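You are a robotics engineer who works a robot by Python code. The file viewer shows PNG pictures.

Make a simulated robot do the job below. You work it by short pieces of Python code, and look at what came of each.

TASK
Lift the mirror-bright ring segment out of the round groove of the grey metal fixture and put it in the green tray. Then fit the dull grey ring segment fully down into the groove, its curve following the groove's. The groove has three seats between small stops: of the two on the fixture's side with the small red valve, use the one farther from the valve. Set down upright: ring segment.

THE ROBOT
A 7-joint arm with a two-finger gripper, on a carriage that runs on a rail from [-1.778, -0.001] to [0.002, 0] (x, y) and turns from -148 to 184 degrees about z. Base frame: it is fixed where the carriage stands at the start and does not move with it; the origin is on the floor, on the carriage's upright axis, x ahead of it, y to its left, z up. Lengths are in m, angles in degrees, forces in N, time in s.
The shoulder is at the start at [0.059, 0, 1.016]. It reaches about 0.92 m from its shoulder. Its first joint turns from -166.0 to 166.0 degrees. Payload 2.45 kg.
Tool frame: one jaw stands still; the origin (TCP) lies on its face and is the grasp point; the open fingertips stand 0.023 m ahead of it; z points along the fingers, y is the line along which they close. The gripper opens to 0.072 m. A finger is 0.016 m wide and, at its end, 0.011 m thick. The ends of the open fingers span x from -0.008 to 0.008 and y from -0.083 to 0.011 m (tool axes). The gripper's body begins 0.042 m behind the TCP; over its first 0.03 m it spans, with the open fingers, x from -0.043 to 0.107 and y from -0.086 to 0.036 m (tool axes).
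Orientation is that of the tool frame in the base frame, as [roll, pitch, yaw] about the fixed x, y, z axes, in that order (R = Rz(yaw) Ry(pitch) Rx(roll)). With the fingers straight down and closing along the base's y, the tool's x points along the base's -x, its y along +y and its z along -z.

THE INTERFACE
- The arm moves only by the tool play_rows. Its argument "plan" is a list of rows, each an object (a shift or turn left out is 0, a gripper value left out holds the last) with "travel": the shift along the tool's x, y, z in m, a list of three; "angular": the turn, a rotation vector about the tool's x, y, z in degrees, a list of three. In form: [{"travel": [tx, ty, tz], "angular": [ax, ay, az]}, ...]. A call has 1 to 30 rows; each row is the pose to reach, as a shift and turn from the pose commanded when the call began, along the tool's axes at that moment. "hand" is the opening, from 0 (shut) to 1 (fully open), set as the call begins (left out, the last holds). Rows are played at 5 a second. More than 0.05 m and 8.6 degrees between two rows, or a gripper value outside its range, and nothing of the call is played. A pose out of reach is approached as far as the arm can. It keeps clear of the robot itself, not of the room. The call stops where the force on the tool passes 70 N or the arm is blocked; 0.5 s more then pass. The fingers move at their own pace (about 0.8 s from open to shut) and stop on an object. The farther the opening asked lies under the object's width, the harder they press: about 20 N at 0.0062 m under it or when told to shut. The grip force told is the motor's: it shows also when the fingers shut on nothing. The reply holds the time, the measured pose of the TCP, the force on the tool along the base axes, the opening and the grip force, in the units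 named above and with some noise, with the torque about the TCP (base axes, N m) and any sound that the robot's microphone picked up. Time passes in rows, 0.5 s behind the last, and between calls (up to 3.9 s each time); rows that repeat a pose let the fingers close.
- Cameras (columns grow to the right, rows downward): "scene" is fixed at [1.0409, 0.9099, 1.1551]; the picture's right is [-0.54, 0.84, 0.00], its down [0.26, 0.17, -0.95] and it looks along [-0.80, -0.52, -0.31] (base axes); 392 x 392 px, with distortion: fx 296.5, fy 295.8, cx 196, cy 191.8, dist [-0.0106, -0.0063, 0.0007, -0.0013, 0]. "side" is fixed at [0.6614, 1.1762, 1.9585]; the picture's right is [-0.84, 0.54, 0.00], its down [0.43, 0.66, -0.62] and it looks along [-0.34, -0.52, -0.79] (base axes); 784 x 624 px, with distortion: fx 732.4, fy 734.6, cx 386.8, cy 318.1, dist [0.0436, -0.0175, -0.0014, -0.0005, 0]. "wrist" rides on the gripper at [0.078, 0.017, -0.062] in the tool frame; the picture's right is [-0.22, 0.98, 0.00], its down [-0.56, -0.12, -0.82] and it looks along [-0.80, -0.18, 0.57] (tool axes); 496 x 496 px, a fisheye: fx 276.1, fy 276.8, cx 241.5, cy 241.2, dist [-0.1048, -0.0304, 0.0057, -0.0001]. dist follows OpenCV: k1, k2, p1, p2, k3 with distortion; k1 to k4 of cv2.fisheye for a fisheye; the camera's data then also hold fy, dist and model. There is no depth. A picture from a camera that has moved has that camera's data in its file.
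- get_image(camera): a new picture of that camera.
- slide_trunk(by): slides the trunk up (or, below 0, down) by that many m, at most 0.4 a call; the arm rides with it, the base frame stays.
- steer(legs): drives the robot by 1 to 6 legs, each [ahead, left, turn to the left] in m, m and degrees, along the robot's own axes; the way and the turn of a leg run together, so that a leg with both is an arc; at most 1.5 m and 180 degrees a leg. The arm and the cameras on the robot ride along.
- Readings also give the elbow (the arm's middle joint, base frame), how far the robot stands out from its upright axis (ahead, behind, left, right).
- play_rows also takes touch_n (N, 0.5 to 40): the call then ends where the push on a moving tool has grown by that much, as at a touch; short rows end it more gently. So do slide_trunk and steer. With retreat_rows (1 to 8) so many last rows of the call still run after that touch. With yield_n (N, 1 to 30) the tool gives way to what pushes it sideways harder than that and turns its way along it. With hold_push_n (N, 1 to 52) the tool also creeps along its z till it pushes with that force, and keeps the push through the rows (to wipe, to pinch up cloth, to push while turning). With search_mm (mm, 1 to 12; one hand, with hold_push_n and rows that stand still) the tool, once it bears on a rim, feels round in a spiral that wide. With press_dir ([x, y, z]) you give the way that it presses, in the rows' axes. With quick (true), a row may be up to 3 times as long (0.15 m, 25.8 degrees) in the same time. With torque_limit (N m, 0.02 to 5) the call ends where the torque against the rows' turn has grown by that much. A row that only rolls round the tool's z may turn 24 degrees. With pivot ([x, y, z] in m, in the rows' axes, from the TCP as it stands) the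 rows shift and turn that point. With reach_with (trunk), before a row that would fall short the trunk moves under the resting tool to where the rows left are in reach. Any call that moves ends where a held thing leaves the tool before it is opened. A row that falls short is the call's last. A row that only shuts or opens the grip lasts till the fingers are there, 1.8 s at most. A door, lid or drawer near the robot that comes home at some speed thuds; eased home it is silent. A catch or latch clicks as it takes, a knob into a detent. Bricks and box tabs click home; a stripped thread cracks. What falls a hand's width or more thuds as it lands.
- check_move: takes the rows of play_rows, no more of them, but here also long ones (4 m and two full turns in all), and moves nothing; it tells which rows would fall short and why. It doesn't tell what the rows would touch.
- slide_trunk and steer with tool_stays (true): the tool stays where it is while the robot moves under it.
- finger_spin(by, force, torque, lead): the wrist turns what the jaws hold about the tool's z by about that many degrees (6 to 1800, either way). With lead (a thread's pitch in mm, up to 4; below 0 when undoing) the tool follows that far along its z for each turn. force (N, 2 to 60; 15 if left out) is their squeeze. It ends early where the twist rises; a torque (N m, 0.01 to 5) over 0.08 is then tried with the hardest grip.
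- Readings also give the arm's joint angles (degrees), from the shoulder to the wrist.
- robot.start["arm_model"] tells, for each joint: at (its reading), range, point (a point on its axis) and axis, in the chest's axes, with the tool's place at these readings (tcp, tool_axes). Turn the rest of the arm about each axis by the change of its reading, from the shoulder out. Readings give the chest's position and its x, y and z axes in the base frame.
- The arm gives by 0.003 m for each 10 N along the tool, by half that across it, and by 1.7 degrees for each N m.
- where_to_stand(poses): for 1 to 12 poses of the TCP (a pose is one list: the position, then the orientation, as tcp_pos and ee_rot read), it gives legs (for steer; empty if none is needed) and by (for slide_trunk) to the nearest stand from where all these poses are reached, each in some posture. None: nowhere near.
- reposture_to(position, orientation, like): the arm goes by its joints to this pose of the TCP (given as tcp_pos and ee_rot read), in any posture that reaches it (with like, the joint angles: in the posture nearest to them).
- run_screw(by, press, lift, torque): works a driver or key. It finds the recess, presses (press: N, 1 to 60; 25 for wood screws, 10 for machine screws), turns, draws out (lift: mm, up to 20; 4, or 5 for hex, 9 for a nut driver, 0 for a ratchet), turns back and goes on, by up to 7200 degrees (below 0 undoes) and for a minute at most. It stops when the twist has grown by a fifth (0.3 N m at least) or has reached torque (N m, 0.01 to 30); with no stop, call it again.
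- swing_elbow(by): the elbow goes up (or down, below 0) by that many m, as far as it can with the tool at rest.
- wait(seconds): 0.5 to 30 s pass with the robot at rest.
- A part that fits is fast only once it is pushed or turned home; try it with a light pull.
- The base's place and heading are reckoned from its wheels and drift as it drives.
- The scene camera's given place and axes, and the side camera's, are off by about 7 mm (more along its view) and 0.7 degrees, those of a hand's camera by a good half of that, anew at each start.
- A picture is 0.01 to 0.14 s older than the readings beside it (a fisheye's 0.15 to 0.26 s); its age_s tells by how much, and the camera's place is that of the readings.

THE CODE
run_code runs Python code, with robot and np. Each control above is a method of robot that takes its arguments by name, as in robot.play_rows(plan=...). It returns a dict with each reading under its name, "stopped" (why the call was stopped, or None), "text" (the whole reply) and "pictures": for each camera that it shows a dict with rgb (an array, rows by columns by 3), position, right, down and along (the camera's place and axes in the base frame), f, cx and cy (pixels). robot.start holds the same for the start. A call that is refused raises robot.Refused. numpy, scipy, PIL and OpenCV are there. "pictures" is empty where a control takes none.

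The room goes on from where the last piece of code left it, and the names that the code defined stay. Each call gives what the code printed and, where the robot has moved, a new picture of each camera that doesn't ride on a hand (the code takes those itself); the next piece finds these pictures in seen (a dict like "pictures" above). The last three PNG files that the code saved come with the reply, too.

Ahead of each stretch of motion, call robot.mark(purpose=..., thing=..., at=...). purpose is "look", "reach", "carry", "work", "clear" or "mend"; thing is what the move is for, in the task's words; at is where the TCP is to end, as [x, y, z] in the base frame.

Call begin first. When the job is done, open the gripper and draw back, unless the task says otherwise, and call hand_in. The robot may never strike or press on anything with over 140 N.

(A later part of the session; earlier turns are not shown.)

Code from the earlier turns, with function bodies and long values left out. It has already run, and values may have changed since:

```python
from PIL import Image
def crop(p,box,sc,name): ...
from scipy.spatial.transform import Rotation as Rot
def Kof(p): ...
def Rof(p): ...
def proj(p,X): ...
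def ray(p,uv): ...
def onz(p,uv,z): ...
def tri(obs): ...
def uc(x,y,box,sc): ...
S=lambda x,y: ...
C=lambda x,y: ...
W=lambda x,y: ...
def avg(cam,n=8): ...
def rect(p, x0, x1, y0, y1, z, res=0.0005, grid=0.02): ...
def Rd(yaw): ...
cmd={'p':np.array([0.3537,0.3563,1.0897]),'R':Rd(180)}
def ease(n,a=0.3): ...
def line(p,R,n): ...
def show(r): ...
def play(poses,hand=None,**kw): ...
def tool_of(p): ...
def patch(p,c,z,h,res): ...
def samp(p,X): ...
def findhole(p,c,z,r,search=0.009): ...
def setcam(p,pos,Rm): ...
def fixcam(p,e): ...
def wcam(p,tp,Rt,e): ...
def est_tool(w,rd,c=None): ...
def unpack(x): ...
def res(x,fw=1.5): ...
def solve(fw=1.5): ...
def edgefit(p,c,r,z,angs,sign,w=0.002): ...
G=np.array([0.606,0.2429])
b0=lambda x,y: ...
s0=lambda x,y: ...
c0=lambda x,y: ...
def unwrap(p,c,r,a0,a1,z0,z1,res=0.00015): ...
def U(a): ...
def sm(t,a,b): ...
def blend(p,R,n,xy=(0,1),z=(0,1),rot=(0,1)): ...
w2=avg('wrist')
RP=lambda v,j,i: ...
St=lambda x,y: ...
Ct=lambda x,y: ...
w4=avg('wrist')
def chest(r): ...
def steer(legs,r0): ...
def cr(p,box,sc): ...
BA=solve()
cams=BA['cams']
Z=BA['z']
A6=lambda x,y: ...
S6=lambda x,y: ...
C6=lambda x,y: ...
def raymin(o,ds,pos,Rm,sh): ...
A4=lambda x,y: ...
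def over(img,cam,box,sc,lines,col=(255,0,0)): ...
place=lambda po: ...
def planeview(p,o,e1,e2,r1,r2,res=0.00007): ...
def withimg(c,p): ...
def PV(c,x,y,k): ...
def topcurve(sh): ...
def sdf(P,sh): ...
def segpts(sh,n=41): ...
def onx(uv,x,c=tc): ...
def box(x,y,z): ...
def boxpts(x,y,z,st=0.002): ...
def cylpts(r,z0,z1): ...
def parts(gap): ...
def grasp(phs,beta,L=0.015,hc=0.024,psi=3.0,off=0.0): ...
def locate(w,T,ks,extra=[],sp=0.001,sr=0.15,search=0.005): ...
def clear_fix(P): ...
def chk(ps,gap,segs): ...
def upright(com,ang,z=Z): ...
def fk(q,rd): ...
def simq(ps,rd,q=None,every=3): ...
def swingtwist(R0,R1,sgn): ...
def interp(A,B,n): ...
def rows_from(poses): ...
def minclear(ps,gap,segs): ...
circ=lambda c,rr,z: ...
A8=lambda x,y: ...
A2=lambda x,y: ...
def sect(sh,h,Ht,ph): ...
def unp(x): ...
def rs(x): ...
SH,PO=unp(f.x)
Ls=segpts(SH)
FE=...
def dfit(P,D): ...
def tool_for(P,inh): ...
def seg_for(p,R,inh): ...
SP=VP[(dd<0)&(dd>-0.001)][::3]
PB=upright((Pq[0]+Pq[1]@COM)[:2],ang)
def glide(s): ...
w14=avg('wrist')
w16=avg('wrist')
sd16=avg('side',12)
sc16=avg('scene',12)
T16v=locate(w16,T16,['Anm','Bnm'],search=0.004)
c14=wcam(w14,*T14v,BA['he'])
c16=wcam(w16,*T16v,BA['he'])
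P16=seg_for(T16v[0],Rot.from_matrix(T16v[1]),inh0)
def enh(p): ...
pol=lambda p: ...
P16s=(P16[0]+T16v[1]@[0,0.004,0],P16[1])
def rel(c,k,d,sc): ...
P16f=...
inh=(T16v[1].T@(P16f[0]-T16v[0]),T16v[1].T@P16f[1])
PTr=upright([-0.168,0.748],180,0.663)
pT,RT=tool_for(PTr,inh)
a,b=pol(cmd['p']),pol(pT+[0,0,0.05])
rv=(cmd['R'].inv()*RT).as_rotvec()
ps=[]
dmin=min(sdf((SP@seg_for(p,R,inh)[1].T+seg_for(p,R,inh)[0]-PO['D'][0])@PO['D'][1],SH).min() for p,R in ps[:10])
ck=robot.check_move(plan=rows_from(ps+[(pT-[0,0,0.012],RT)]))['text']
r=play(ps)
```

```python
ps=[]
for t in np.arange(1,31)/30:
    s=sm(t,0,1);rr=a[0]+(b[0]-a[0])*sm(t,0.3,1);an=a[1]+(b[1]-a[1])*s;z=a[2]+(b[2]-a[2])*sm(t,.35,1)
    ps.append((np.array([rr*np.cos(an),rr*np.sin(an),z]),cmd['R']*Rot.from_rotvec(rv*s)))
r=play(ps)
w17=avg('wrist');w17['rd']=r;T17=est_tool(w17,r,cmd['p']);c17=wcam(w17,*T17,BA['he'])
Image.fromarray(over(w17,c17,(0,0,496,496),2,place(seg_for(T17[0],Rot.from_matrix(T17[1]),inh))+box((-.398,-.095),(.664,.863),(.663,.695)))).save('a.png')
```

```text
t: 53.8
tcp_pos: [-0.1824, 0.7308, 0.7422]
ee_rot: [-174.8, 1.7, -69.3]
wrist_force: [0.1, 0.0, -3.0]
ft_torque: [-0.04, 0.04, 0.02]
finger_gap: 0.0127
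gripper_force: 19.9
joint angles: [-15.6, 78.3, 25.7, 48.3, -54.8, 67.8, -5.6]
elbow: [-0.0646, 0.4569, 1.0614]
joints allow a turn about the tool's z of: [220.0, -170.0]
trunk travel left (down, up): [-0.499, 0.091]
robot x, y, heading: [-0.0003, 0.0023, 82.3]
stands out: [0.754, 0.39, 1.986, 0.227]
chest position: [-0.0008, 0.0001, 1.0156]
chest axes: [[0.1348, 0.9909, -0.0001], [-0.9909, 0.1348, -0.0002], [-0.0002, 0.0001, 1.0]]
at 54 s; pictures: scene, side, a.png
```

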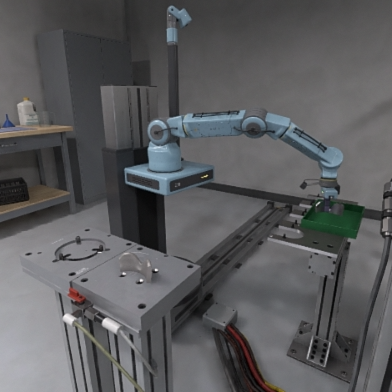

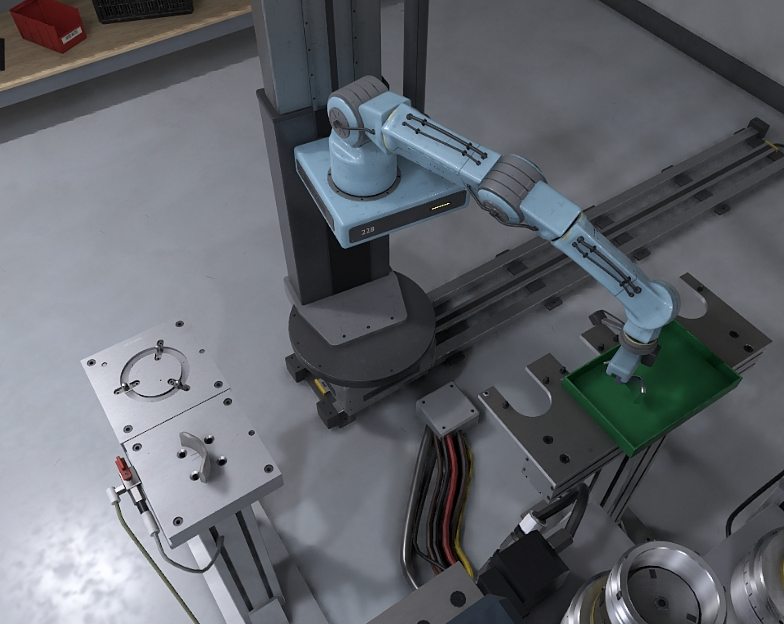

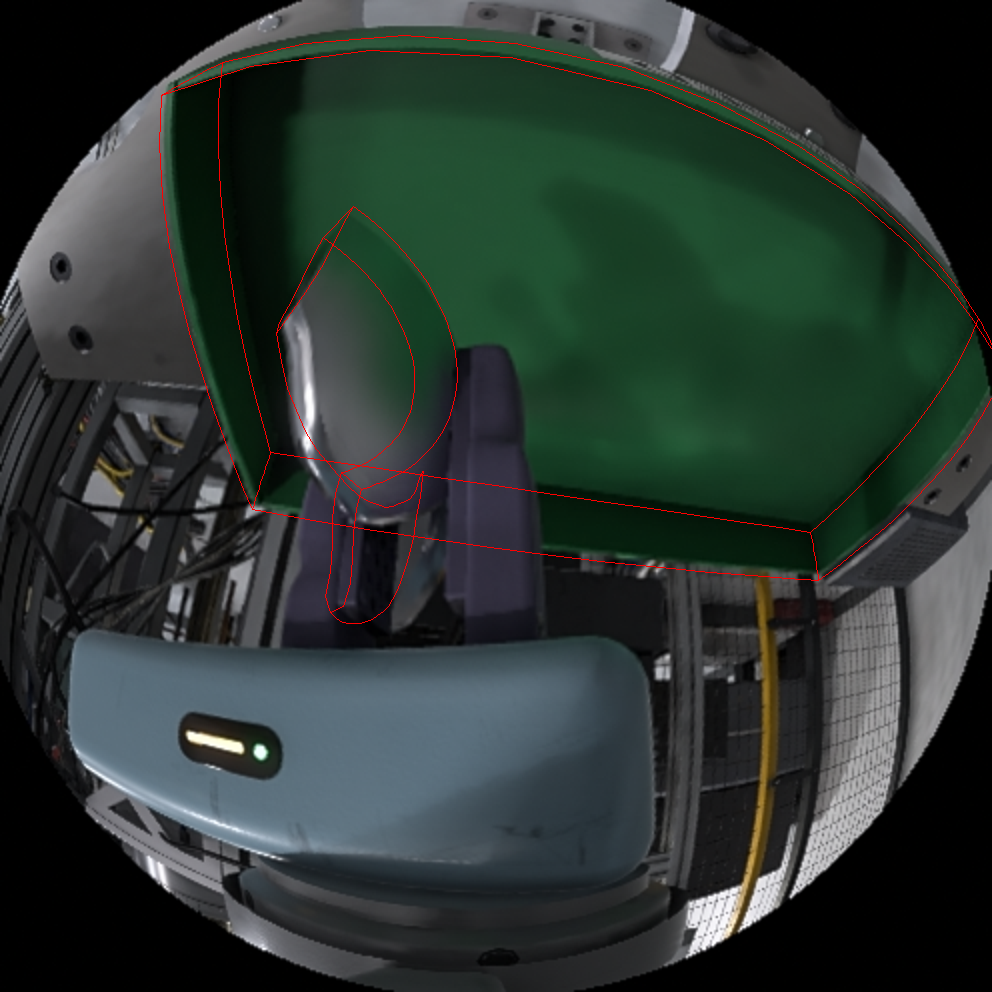

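```python
r=play([(pT+[0,0,d],RT) for d in(.046,.041,.036,.031,.026,.021,.016,.0115,.008,.0055,.0035,.002,.0005,-.001,-.0025,-.004,-.0055,-.007)],touch_n=3.5)
w18=avg('wrist');w18['rd']=r;T18=est_tool(w18,r);print(T18[0],pT)
cmd['R']=RT;cmd['p']=np.r_[pT[:2],T18[0][2]]
crop(w18,(0,0,496,496),2,'a.png')
```

```text
t: 57.6
tcp_pos: [-0.1803, 0.7324, 0.6918]
ee_rot: [-174.8, 1.6, -69.3]
wrist_force: [0.4, 0.1, -3.5]
ft_torque: [-0.07, 0.02, -0.03]
finger_gap: 0.0127
gripper_force: 20.0
joint angles: [-16.7, 84.4, 24.8, 43.1, -54.3, 66.0, -6.1]
elbow: [-0.0706, 0.4574, 1.0233]
joints allow a turn about the tool's z of: [190.0, -170.0]
trunk travel left (down, up): [-0.5, 0.09]
robot x, y, heading: [-0.0004, 0.0023, 82.3]
stands out: [0.755, 0.39, 1.986, 0.227]
chest position: [-0.0007, 0.0001, 1.0155]
chest axes: [[0.1348, 0.9909, -0.0001], [-0.9909, 0.1348, -0.0001], [0.0, 0.0002, 1.0]]
stopped in row 17: the force on the tool changed by as much as was asked; the commanded pose now lies on the row's line, as far along as the tool got
[-0.1809  0.7317  0.6918] [-0.1817  0.7324  0.6919]
at 58 s; pictures: scene, side, a.png
```

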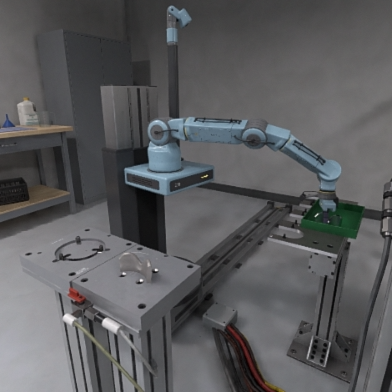

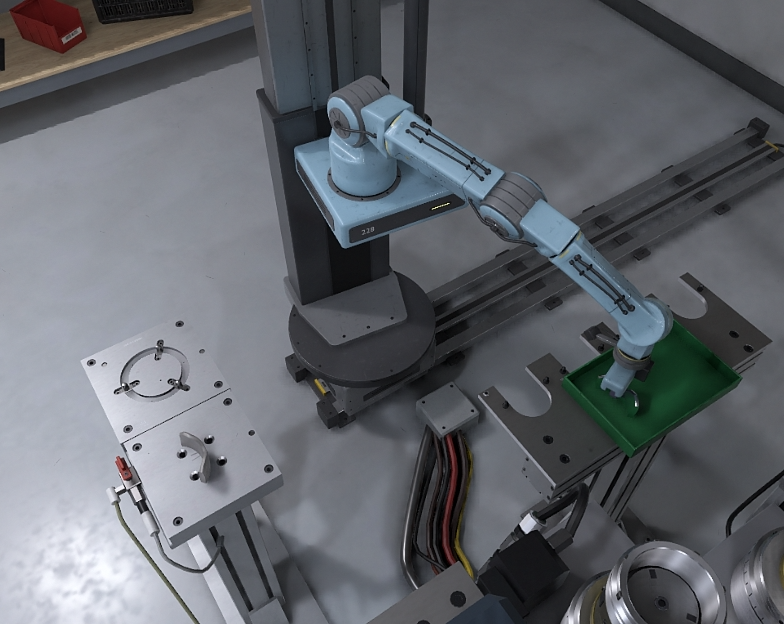

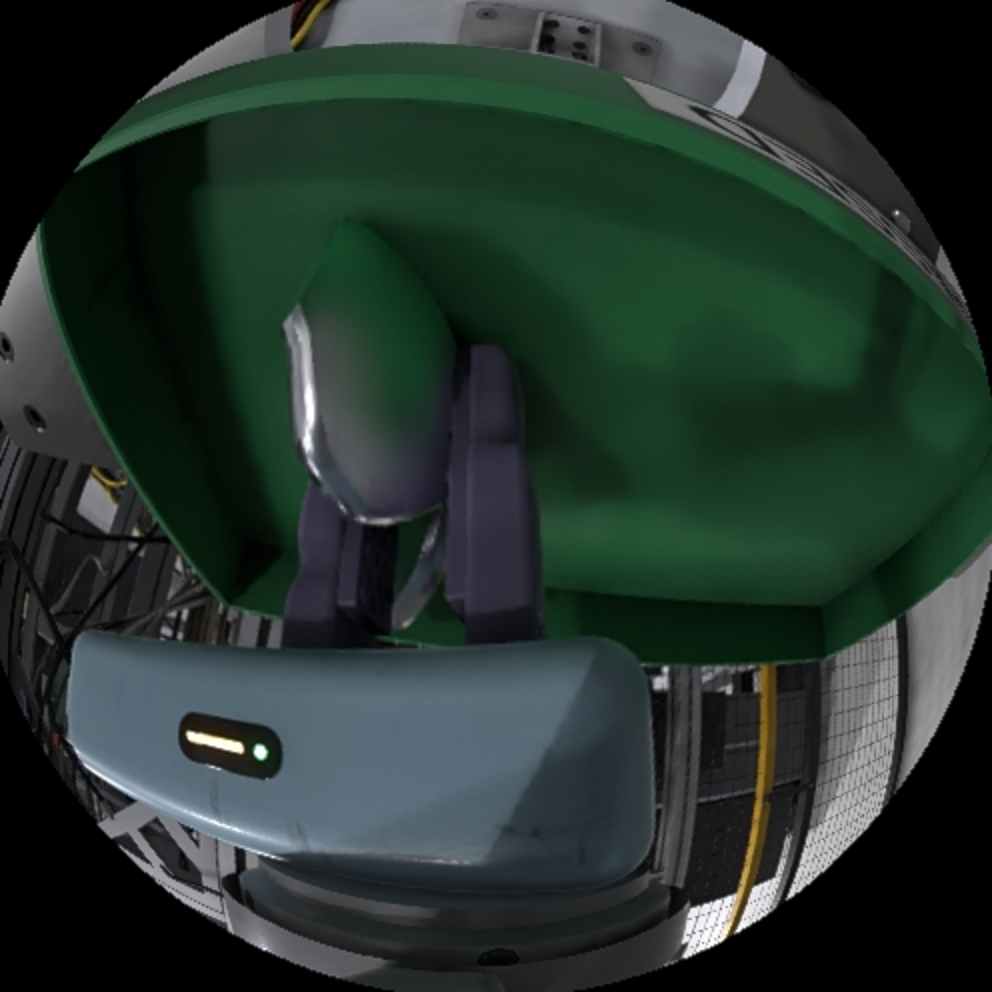

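```python
pk=cmd['p']-[0,0,0.002];o=RT.apply([0,0.005,0]);o[2]=0
robot.mark(purpose='clear',thing='mirror-bright ring segment',at=list(pk+o+[0,0,0.07]))
ps=[(pk,RT),(pk,RT),(pk+0.5*o,RT)]+[(pk+o+[0,0,0.07*sm(t,0,1)],RT) for t in np.arange(1,7)/6]
r=play(ps,hand=0.42)
w19=avg('wrist');w19['rd']=r;T19=est_tool(w19,r,cmd['p']);c19=wcam(w19,*T19,BA['he'])
Image.fromarray(over(w19,c19,(0,0,496,496),2,place(PTr))).save('a.png')
```

```text
t: 59.9
tcp_pos: [-0.188, 0.7311, 0.7595]
ee_rot: [-174.8, 1.6, -69.3]
wrist_force: [-0.5, 0.9, -0.5]
ft_torque: [0.04, -0.03, 0.0]
finger_gap: 0.03
gripper_force: 0.0
joint angles: [-16.5, 76.5, 24.4, 48.7, -53.1, 68.9, -6.4]
elbow: [-0.0709, 0.4531, 1.0779]
joints allow a turn about the tool's z of: [220.0, -170.0]
trunk travel left (down, up): [-0.5, 0.09]
robot x, y, heading: [-0.0004, 0.0023, 82.3]
stands out: [0.753, 0.39, 1.986, 0.227]
chest position: [-0.0007, -0.0001, 1.0156]
chest axes: [[0.1348, 0.9909, 0.0], [-0.9909, 0.1348, 0.0], [0.0, 0.0, 1.0]]
at 60 s; pictures: scene, side, a.png
```

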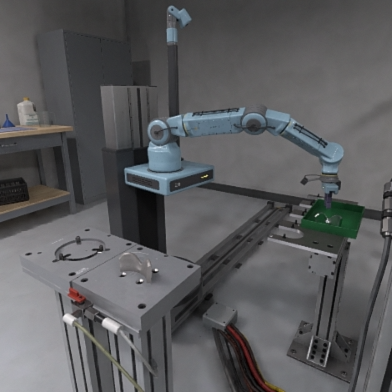

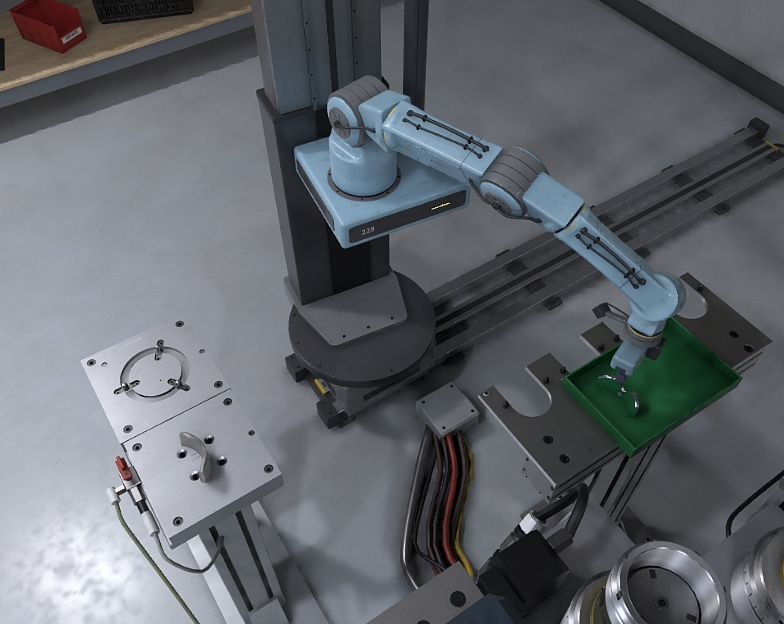

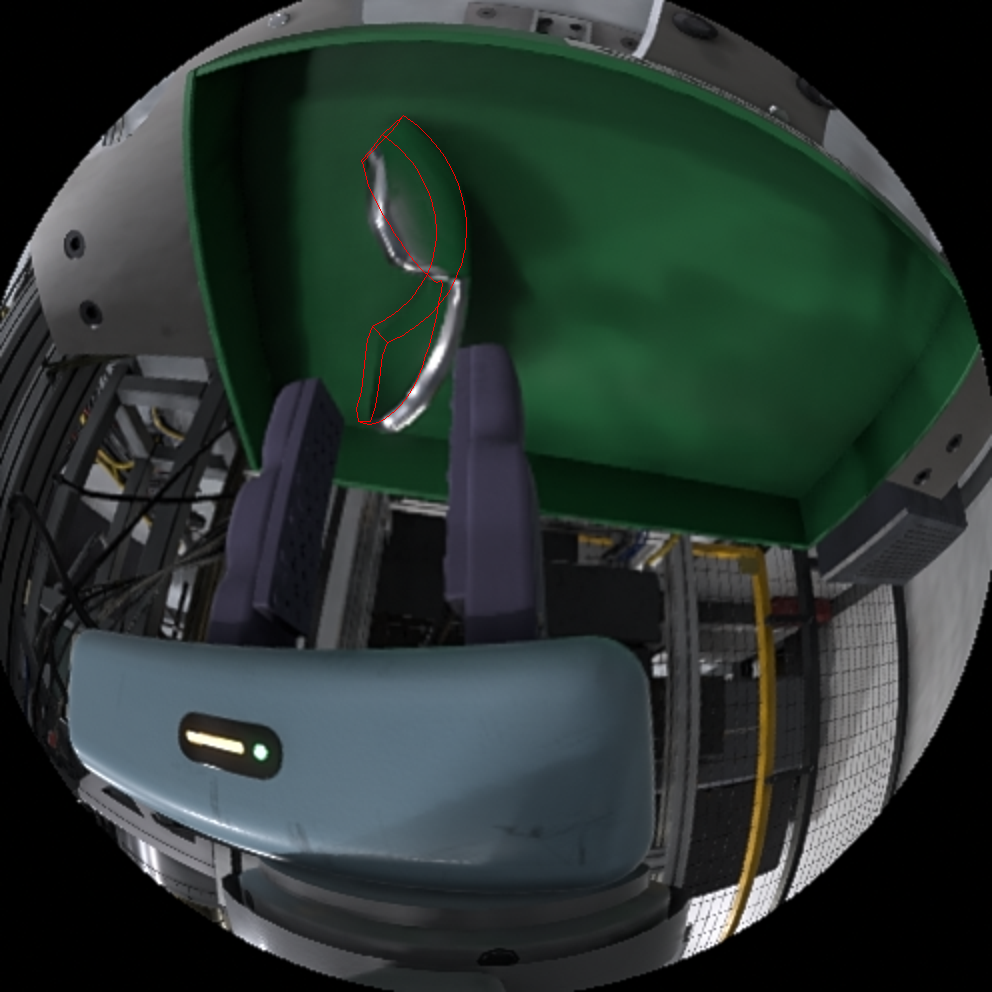

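```python
D=PO['D'][0][:2];DA=205;RD=Rd(114)
pH=np.r_[D+0.0495*U(DA),0.85];F=swingtwist(cmd['R'],RD,1)
ps=[(cmd['p']+(pH-cmd['p'])*np.array([s,s,sm(s,0,.7)]),F(s,s)) for s in ease(28,0.25)]
pD=np.r_[D+0.053*U(DA),0.796];pI=np.r_[G+0.053*U(325),0.789]
simq(ps+[(pD,RD)]+interp((pD+[0,0,.03],RD),(pI+[0,0,.03],Rd(234)),6),r,every=7)
ck=robot.check_move(plan=rows_from(ps[1::2]+[(pD,RD),(pD+[0,0,.03],RD),(pI+[0,0,.03],Rd(234)),(pI,Rd(234))]))['text'];mc=minclear(ps,0.03,[PO['D'],PTr]);print(ck,mc)
assert 'every row' in ck and min(mc)>0.012
robot.mark(purpose='reach',thing='dull grey ring segment',at=list(pD))
r=play(ps)
w20=avg('wrist');w20['rd']=r;T20=est_tool(w20,r,cmd['p']);c20=wcam(w20,*T20,BA['he'])
Image.fromarray(over(w20,c20,(0,0,496,496),2,place(PO['D']))).save('a.png')
```

```text
swing 5.2483292245588675 twist 176.6665578595509
6 [ -1.  62.  20.  80. -45.  48.  29.] [0.0392 0.4339 1.1735]
13 [ 22.  50.  13.  94. -30.  42.  51.] [0.1649 0.356  1.2467]
20 [ 40.  55.   3.  76. -19.  56.  64.] [0.2688 0.3006 1.2147]
27 [ 49.  72.  -5.  37. -19.  84.  72.] [0.3407 0.2773 1.1028]
34 [ 78.  64.  20.  64. -40.  64. -45.] [0.3872 0.0987 1.1584]
every row is in reach (np.float64(0.06791250495518197), np.float64(0.021700073769984878))
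t: 65.8
tcp_pos: [0.6142, 0.4408, 0.8497]
ee_rot: [-179.8, -0.1, 113.9]
wrist_force: [0.2, 0.2, 0.0]
ft_torque: [0.01, -0.01, 0.04]
finger_gap: 0.03
gripper_force: 0.1
joint angles: [48.5, 72.6, -6.1, 36.7, -18.1, 84.3, 71.5]
elbow: [0.3419, 0.2778, 1.1002]
joints allow a turn about the tool's z of: [110.0, -250.0]
trunk travel left (down, up): [-0.5, 0.09]
robot x, y, heading: [-0.0004, 0.0023, 82.3]
stands out: [0.623, 0.39, 1.986, 0.604]
chest position: [-0.0006, -0.0001, 1.0156]
chest axes: [[0.1348, 0.9909, 0.0], [-0.9909, 0.1348, 0.0001], [0.0001, 0.0, 1.0]]
at 66 s; pictures: scene, side, a.png
```

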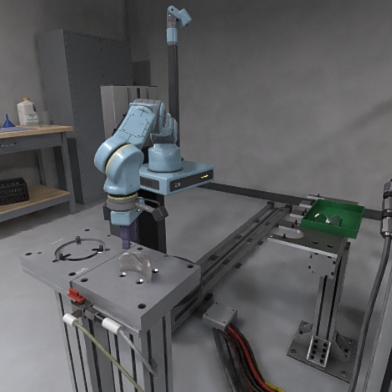

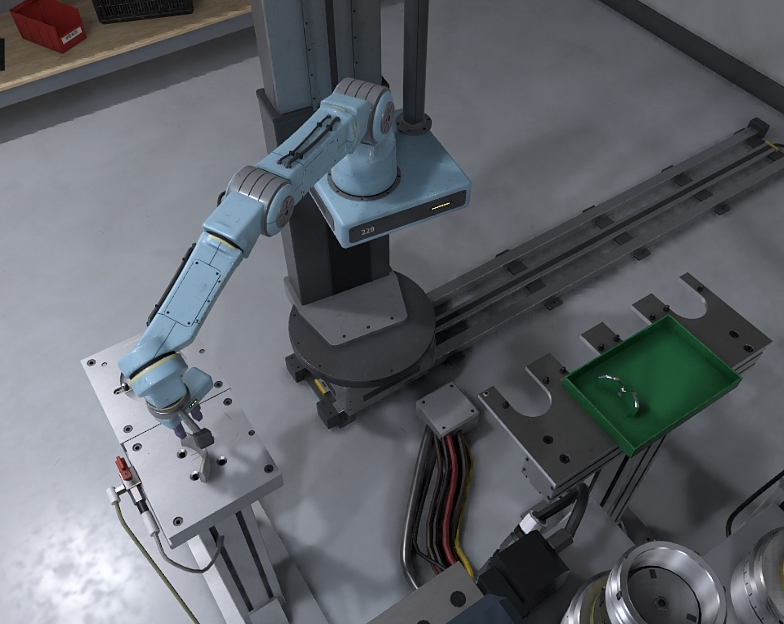

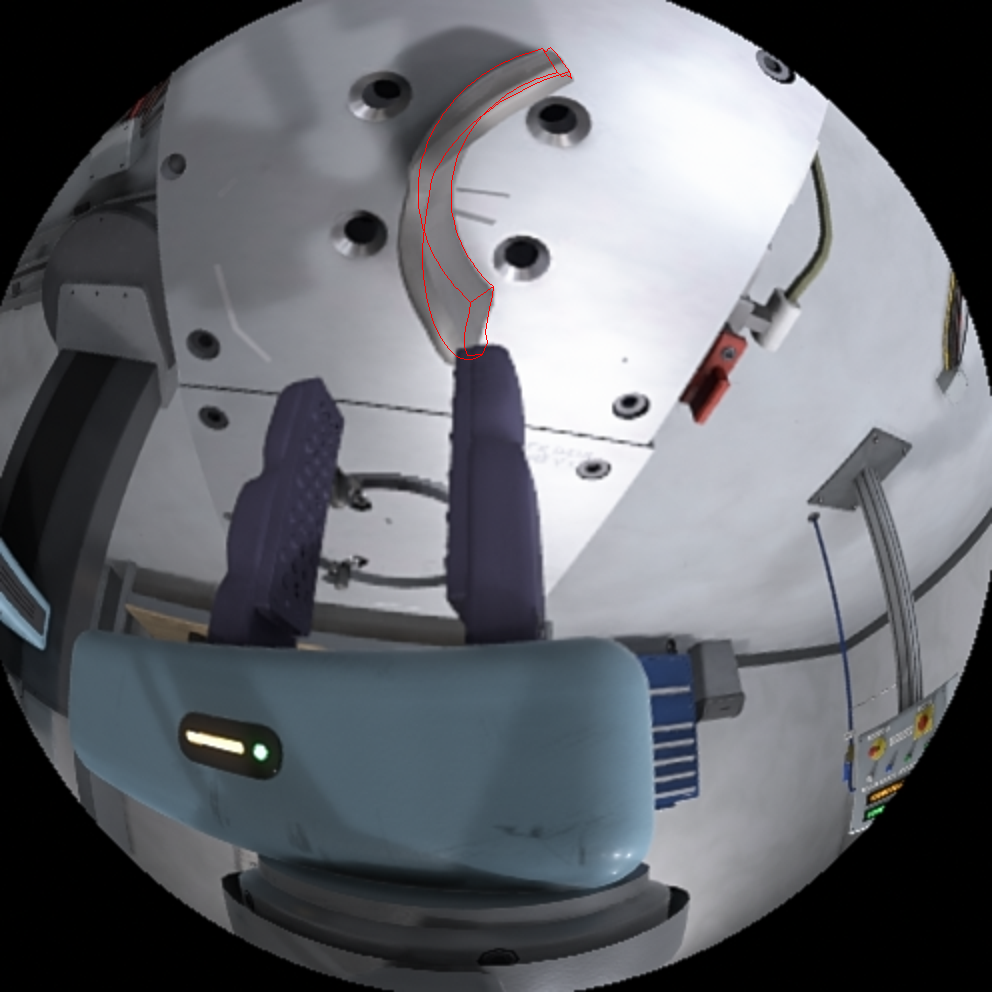

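```python
T20v=locate(w20,T20,['Bfm','Bnm','Afm','Anm'],search=0.004);c20=wcam(w20,*T20v,BA['he']);print(T20v[0],cmd['p'])
Ei=edgefit(c20,D,0.0535,Z,range(172,230,4),-1,w=0.003);print(np.hypot(*(Ei-D).T))
assert np.linalg.norm(T20v[0]-cmd['p'])<0.003
r=play(blend([*(D+0.0505*U(DA)),0.7962],RD,7,xy=(0.4,1)))
w21=avg('wrist',12);w21['rd']=r;T21=est_tool(w21,r,cmd['p']);T21v=locate(w21,T21,['Bfm','Bnm','Afm','Bh'],search=0.004);c21=wcam(w21,*T21v,BA['he']);print(T21v[0],cmd['p'])
sd21=avg('side',12);sc21=avg('scene',12)
Image.fromarray(over(w21,c21,(0,0,496,496),2,place(PO['D']))).save('a.png')
Image.fromarray(np.hstack([over(w2,cams['w2'],(160,20,360,290),4,place(PO['G'])),over(w21,c21,(160,20,360,290),4,place(PO['D']))])).save('b.png')
Image.fromarray(np.vstack([rect(c,0.58,0.645,0.40,0.53,Z,res=0.00015,grid=0.01) for c in(c20,c16,c21)])).save('c.png')
```

```text
Bfm [ 0.0012 -0.002 ] 0.0079
Bnm [ 0.0001 -0.0003] 0.0083
Afm [ 0.0006 -0.0019] 0.0083
Anm [ 0.0001 -0.0006] 0.008
shift [-0.0003  0.0005 -0.0007] [0.0089 0.1906 0.2139] [-0.5 -1.2  0.2  0.8  0.7  0.4 -0.3 -0.1 -0.3  0.5 -0.7  0.1  1.3  1.4]
[0.614  0.4411 0.8496] [0.6139 0.4413 0.85  ]
[0.0519 0.0521 0.0521 0.0525 0.0528 0.0528 0.0505 0.0528 0.0529 0.053  0.0528 0.0532 0.0531 0.0531 0.053 ]
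t: 67.6
tcp_pos: [0.6118, 0.4401, 0.7975]
ee_rot: [-179.8, -0.2, 114.0]
wrist_force: [0.4, -0.2, -0.1]
ft_torque: [0.01, -0.03, -0.01]
finger_gap: 0.03
gripper_force: 0.0
joint angles: [48.5, 76.6, -5.7, 37.5, -15.9, 78.4, 73.8]
elbow: [0.3433, 0.2823, 1.0717]
joints allow a turn about the tool's z of: [110.0, -260.0]
trunk travel left (down, up): [-0.5, 0.09]
robot x, y, heading: [-0.0004, 0.0023, 82.3]
stands out: [0.623, 0.39, 1.986, 0.603]
chest position: [-0.0007, -0.0001, 1.0156]
chest axes: [[0.1348, 0.9909, 0.0001], [-0.9909, 0.1348, 0.0], [0.0, -0.0001, 1.0]]
Bfm [ 0.0009 -0.0023] 0.0081
Bnm [-0.0009 -0.0016] 0.0083
Afm [ 0.001 -0.003] 0.008
Bh [-0.0009 -0.0011] 0.0059
shift [ 0.0003  0.0006 -0.001 ] [0.0227 0.1023 0.0044] [-0.  -0.   0.3  0.7 -0.2 -0.4 -0.2 -0.5  0.3  0.6 -1.   0.2  0.7  0. ]
[0.6132 0.4408 0.7958] [0.613  0.4409 0.7962]
at 68 s; pictures: scene, side, a.png, b.png, c.png
```

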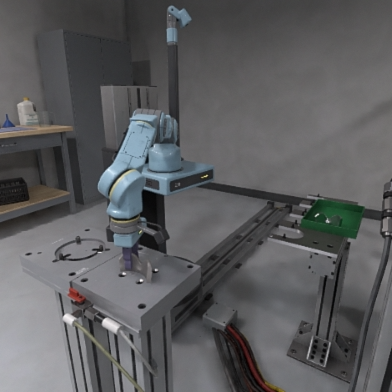

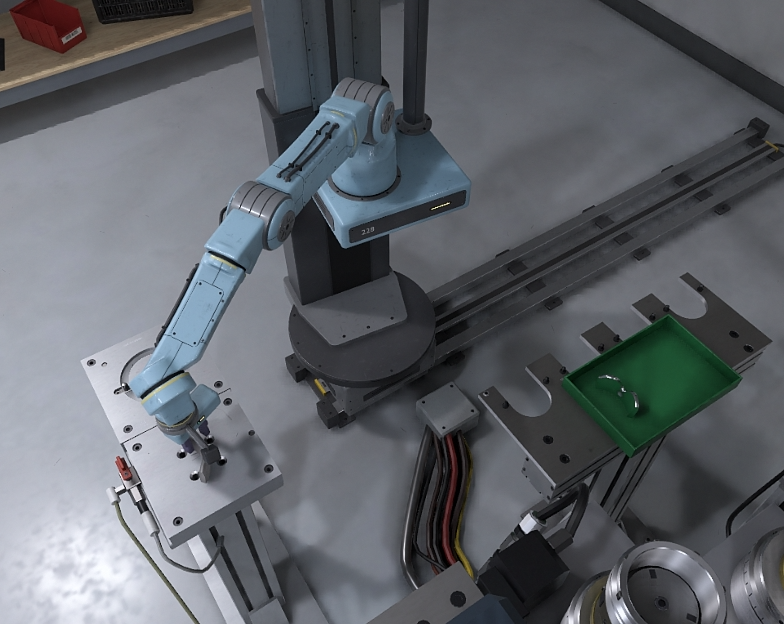

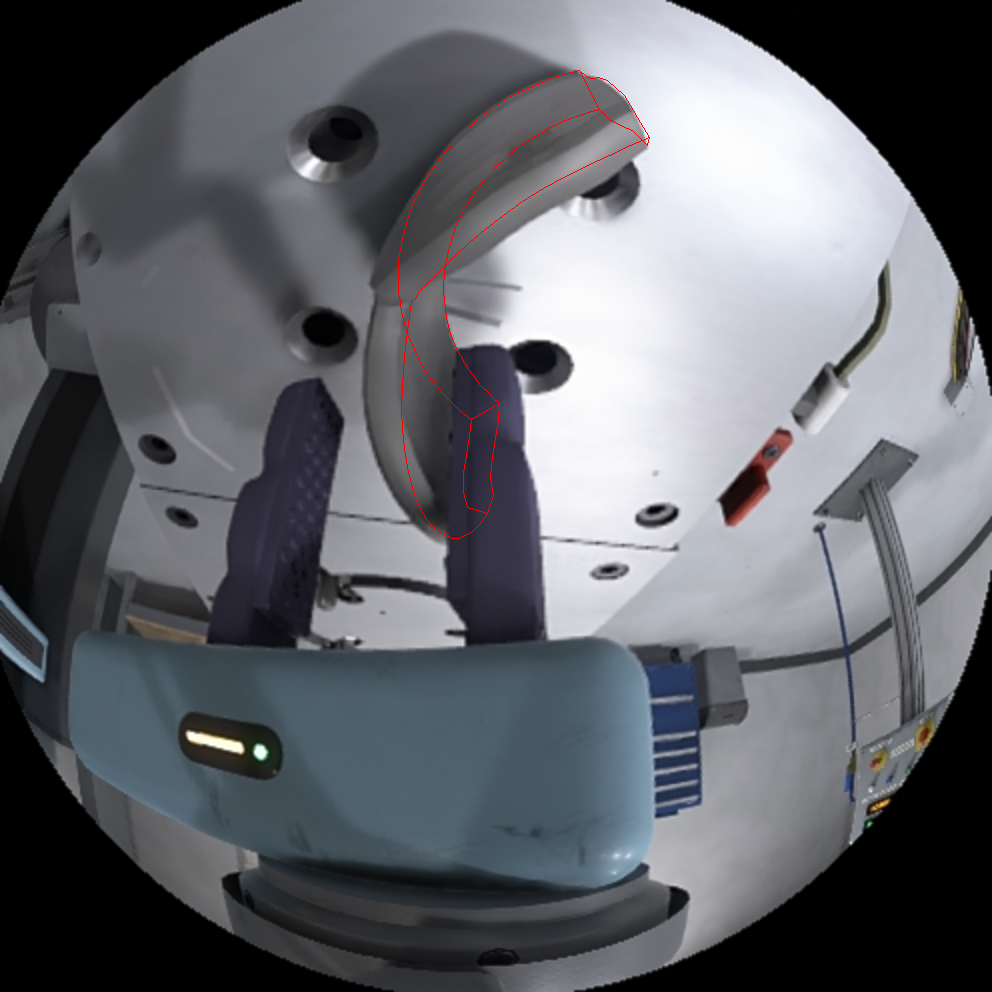

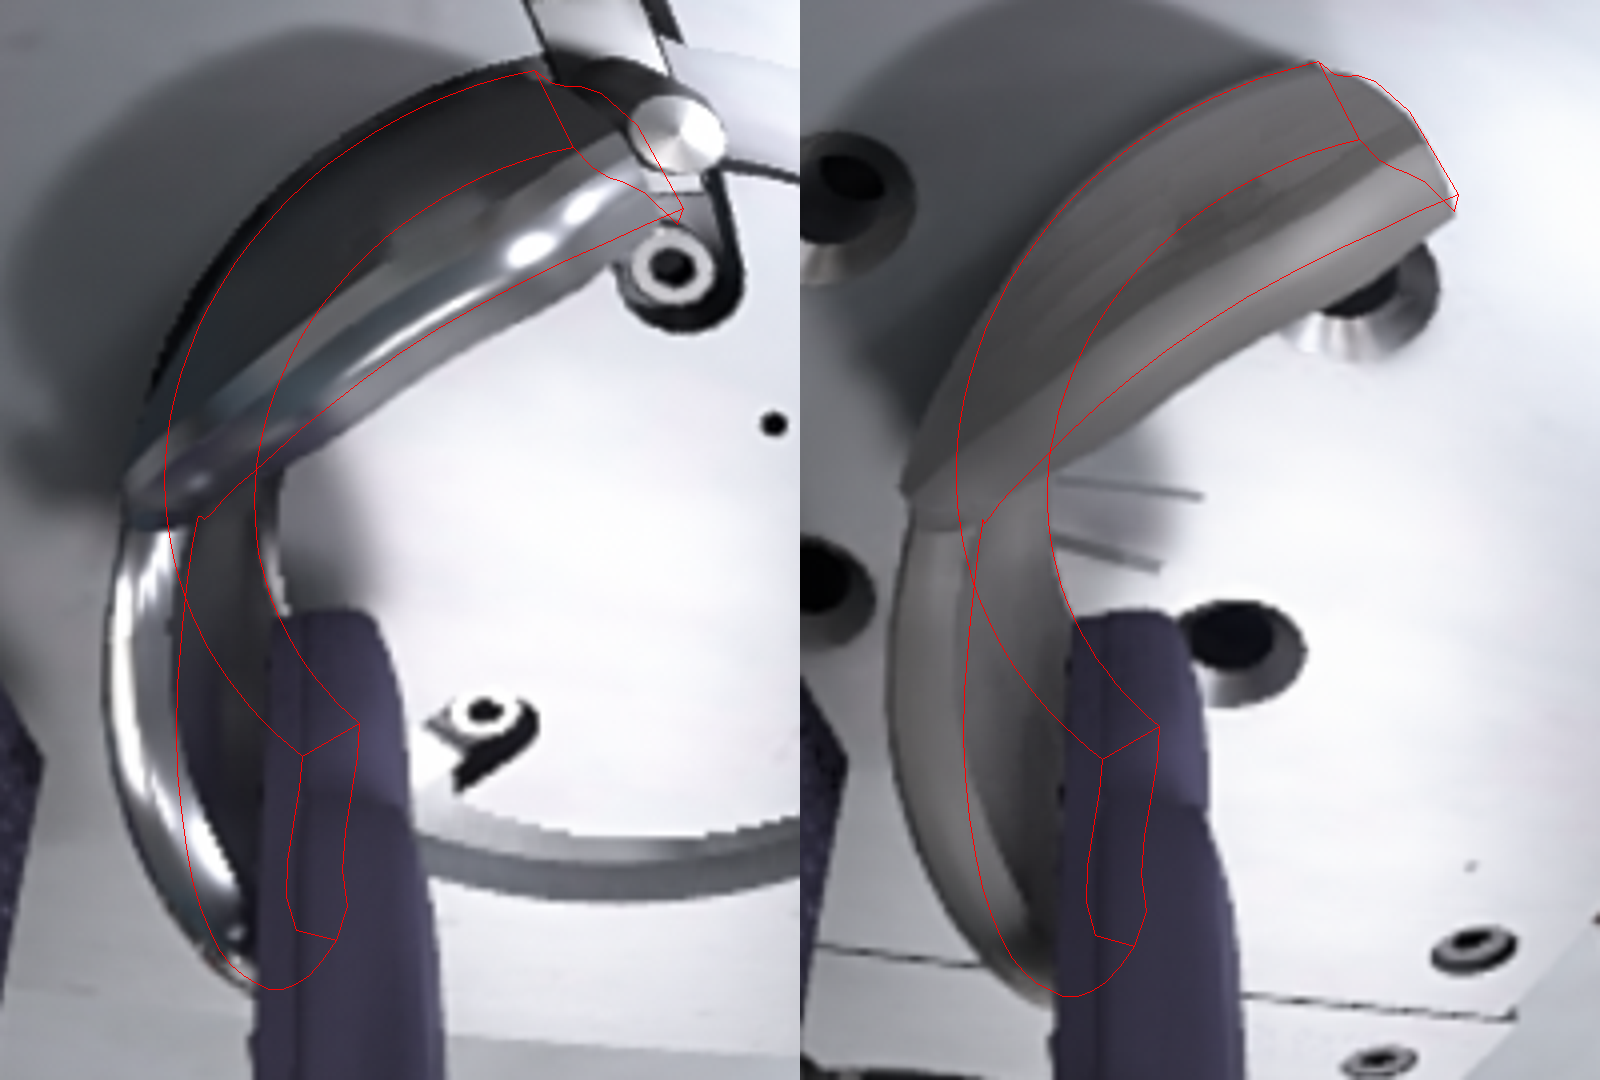

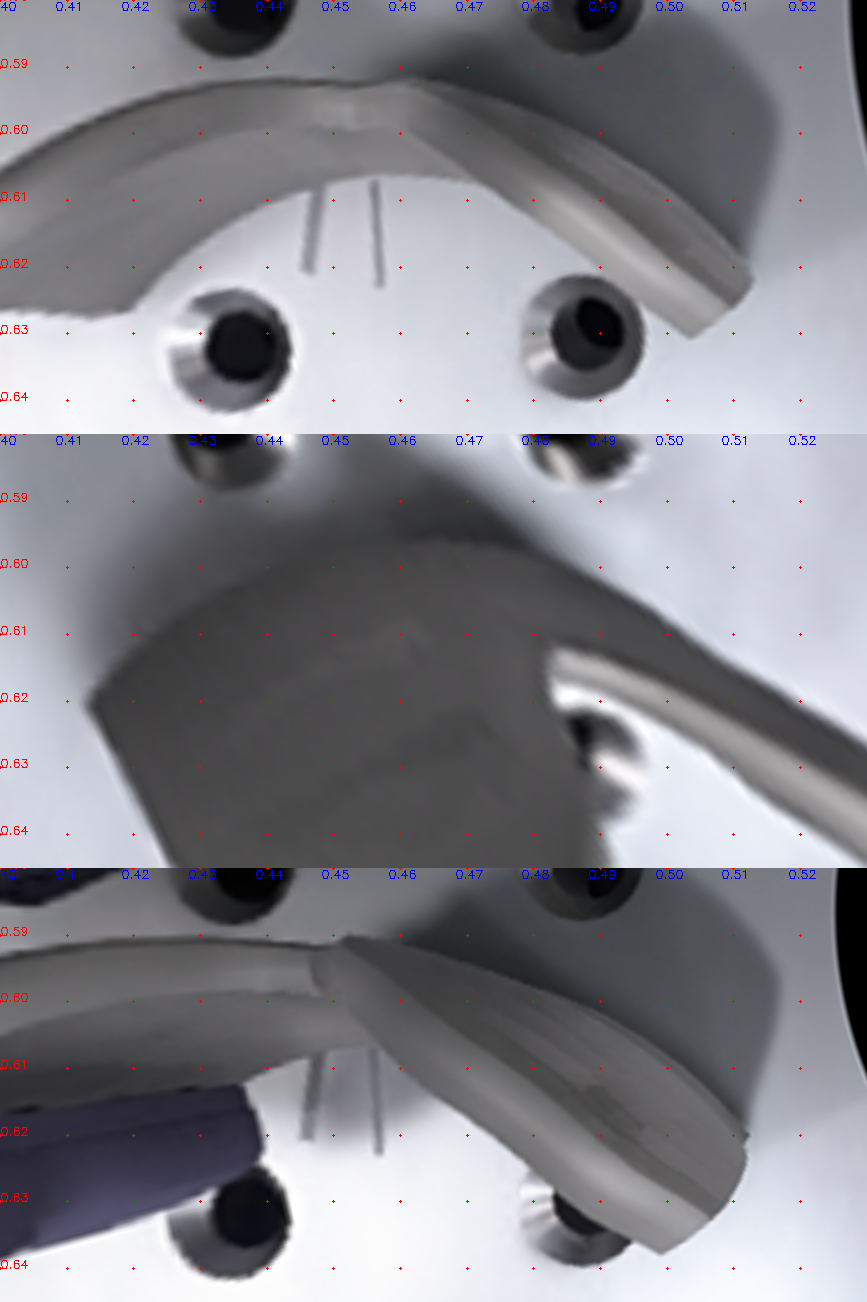

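```python
pk=np.r_[D+0.0538*U(DA),0.7955]
r=play([((cmd['p']+pk)/2,RD)]+[(pk,RD)]*3,hand=0.0)
w22=avg('wrist',12);w22['rd']=r;T22=est_tool(w22,r,cmd['p'])
assert 0.008<r['finger_gap']<0.015 and r['gripper_force']>15
robot.mark(purpose='carry',thing='dull grey ring segment',at=list(pI))
r=play(blend(pk+[0,0,0.025],RD,4))
w23=avg('wrist',12);w23['rd']=r;T23=est_tool(w23,r,cmd['p']);sd23=avg('side',12);sc23=avg('scene',12)
Image.fromarray(np.hstack([over(w,c21,(170,20,350,290),3,place(PO['D'])) for w in(w21,w22,w23)])).save('a.png')
Image.fromarray(np.hstack([over(w,cams['w4'],(160,20,360,290),4,place(PO['U'])) for w in(w4,w23)])).save('b.png')
```

```text
t: 68.4
tcp_pos: [0.6099, 0.4385, 0.7952]
ee_rot: [179.9, -0.1, 113.9]
wrist_force: [-0.4, -0.9, 3.5]
mean force: [1.25, -0.81, 1.65]
ft_torque: [-0.03, -0.09, 0.01]
finger_gap: 0.0121
gripper_force: 20.4
joint angles: [48.3, 75.5, -5.6, 40.1, -15.3, 76.1, 74.6]
elbow: [0.3463, 0.2794, 1.0806]
joints allow a turn about the tool's z of: [110.0, -260.0]
trunk travel left (down, up): [-0.5, 0.09]
robot x, y, heading: [-0.0004, 0.0023, 82.3]
stands out: [0.621, 0.39, 1.986, 0.6]
chest position: [-0.0008, -0.0002, 1.0157]
chest axes: [[0.1348, 0.9909, 0.0002], [-0.9909, 0.1348, -0.0001], [-0.0002, -0.0002, 1.0]]
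t: 69.6
tcp_pos: [0.6089, 0.4387, 0.8197]
ee_rot: [-179.9, 0.0, 114.0]
wrist_force: [-0.3, 0.0, -4.2]
ft_torque: [-0.05, 0.02, 0.03]
finger_gap: 0.0121
gripper_force: 19.7
joint angles: [48.1, 73.1, -6.1, 41.0, -15.8, 78.2, 73.7]
elbow: [0.3399, 0.28, 1.099]
joints allow a turn about the tool's z of: [110.0, -260.0]
trunk travel left (down, up): [-0.5, 0.09]
robot x, y, heading: [-0.0004, 0.0023, 82.3]
stands out: [0.621, 0.39, 1.986, 0.599]
chest position: [-0.0006, 0.0, 1.0156]
chest axes: [[0.1348, 0.9909, -0.0001], [-0.9909, 0.1348, 0.0001], [0.0001, 0.0001, 1.0]]
at 70 s; pictures: scene, side, a.png, b.png
```

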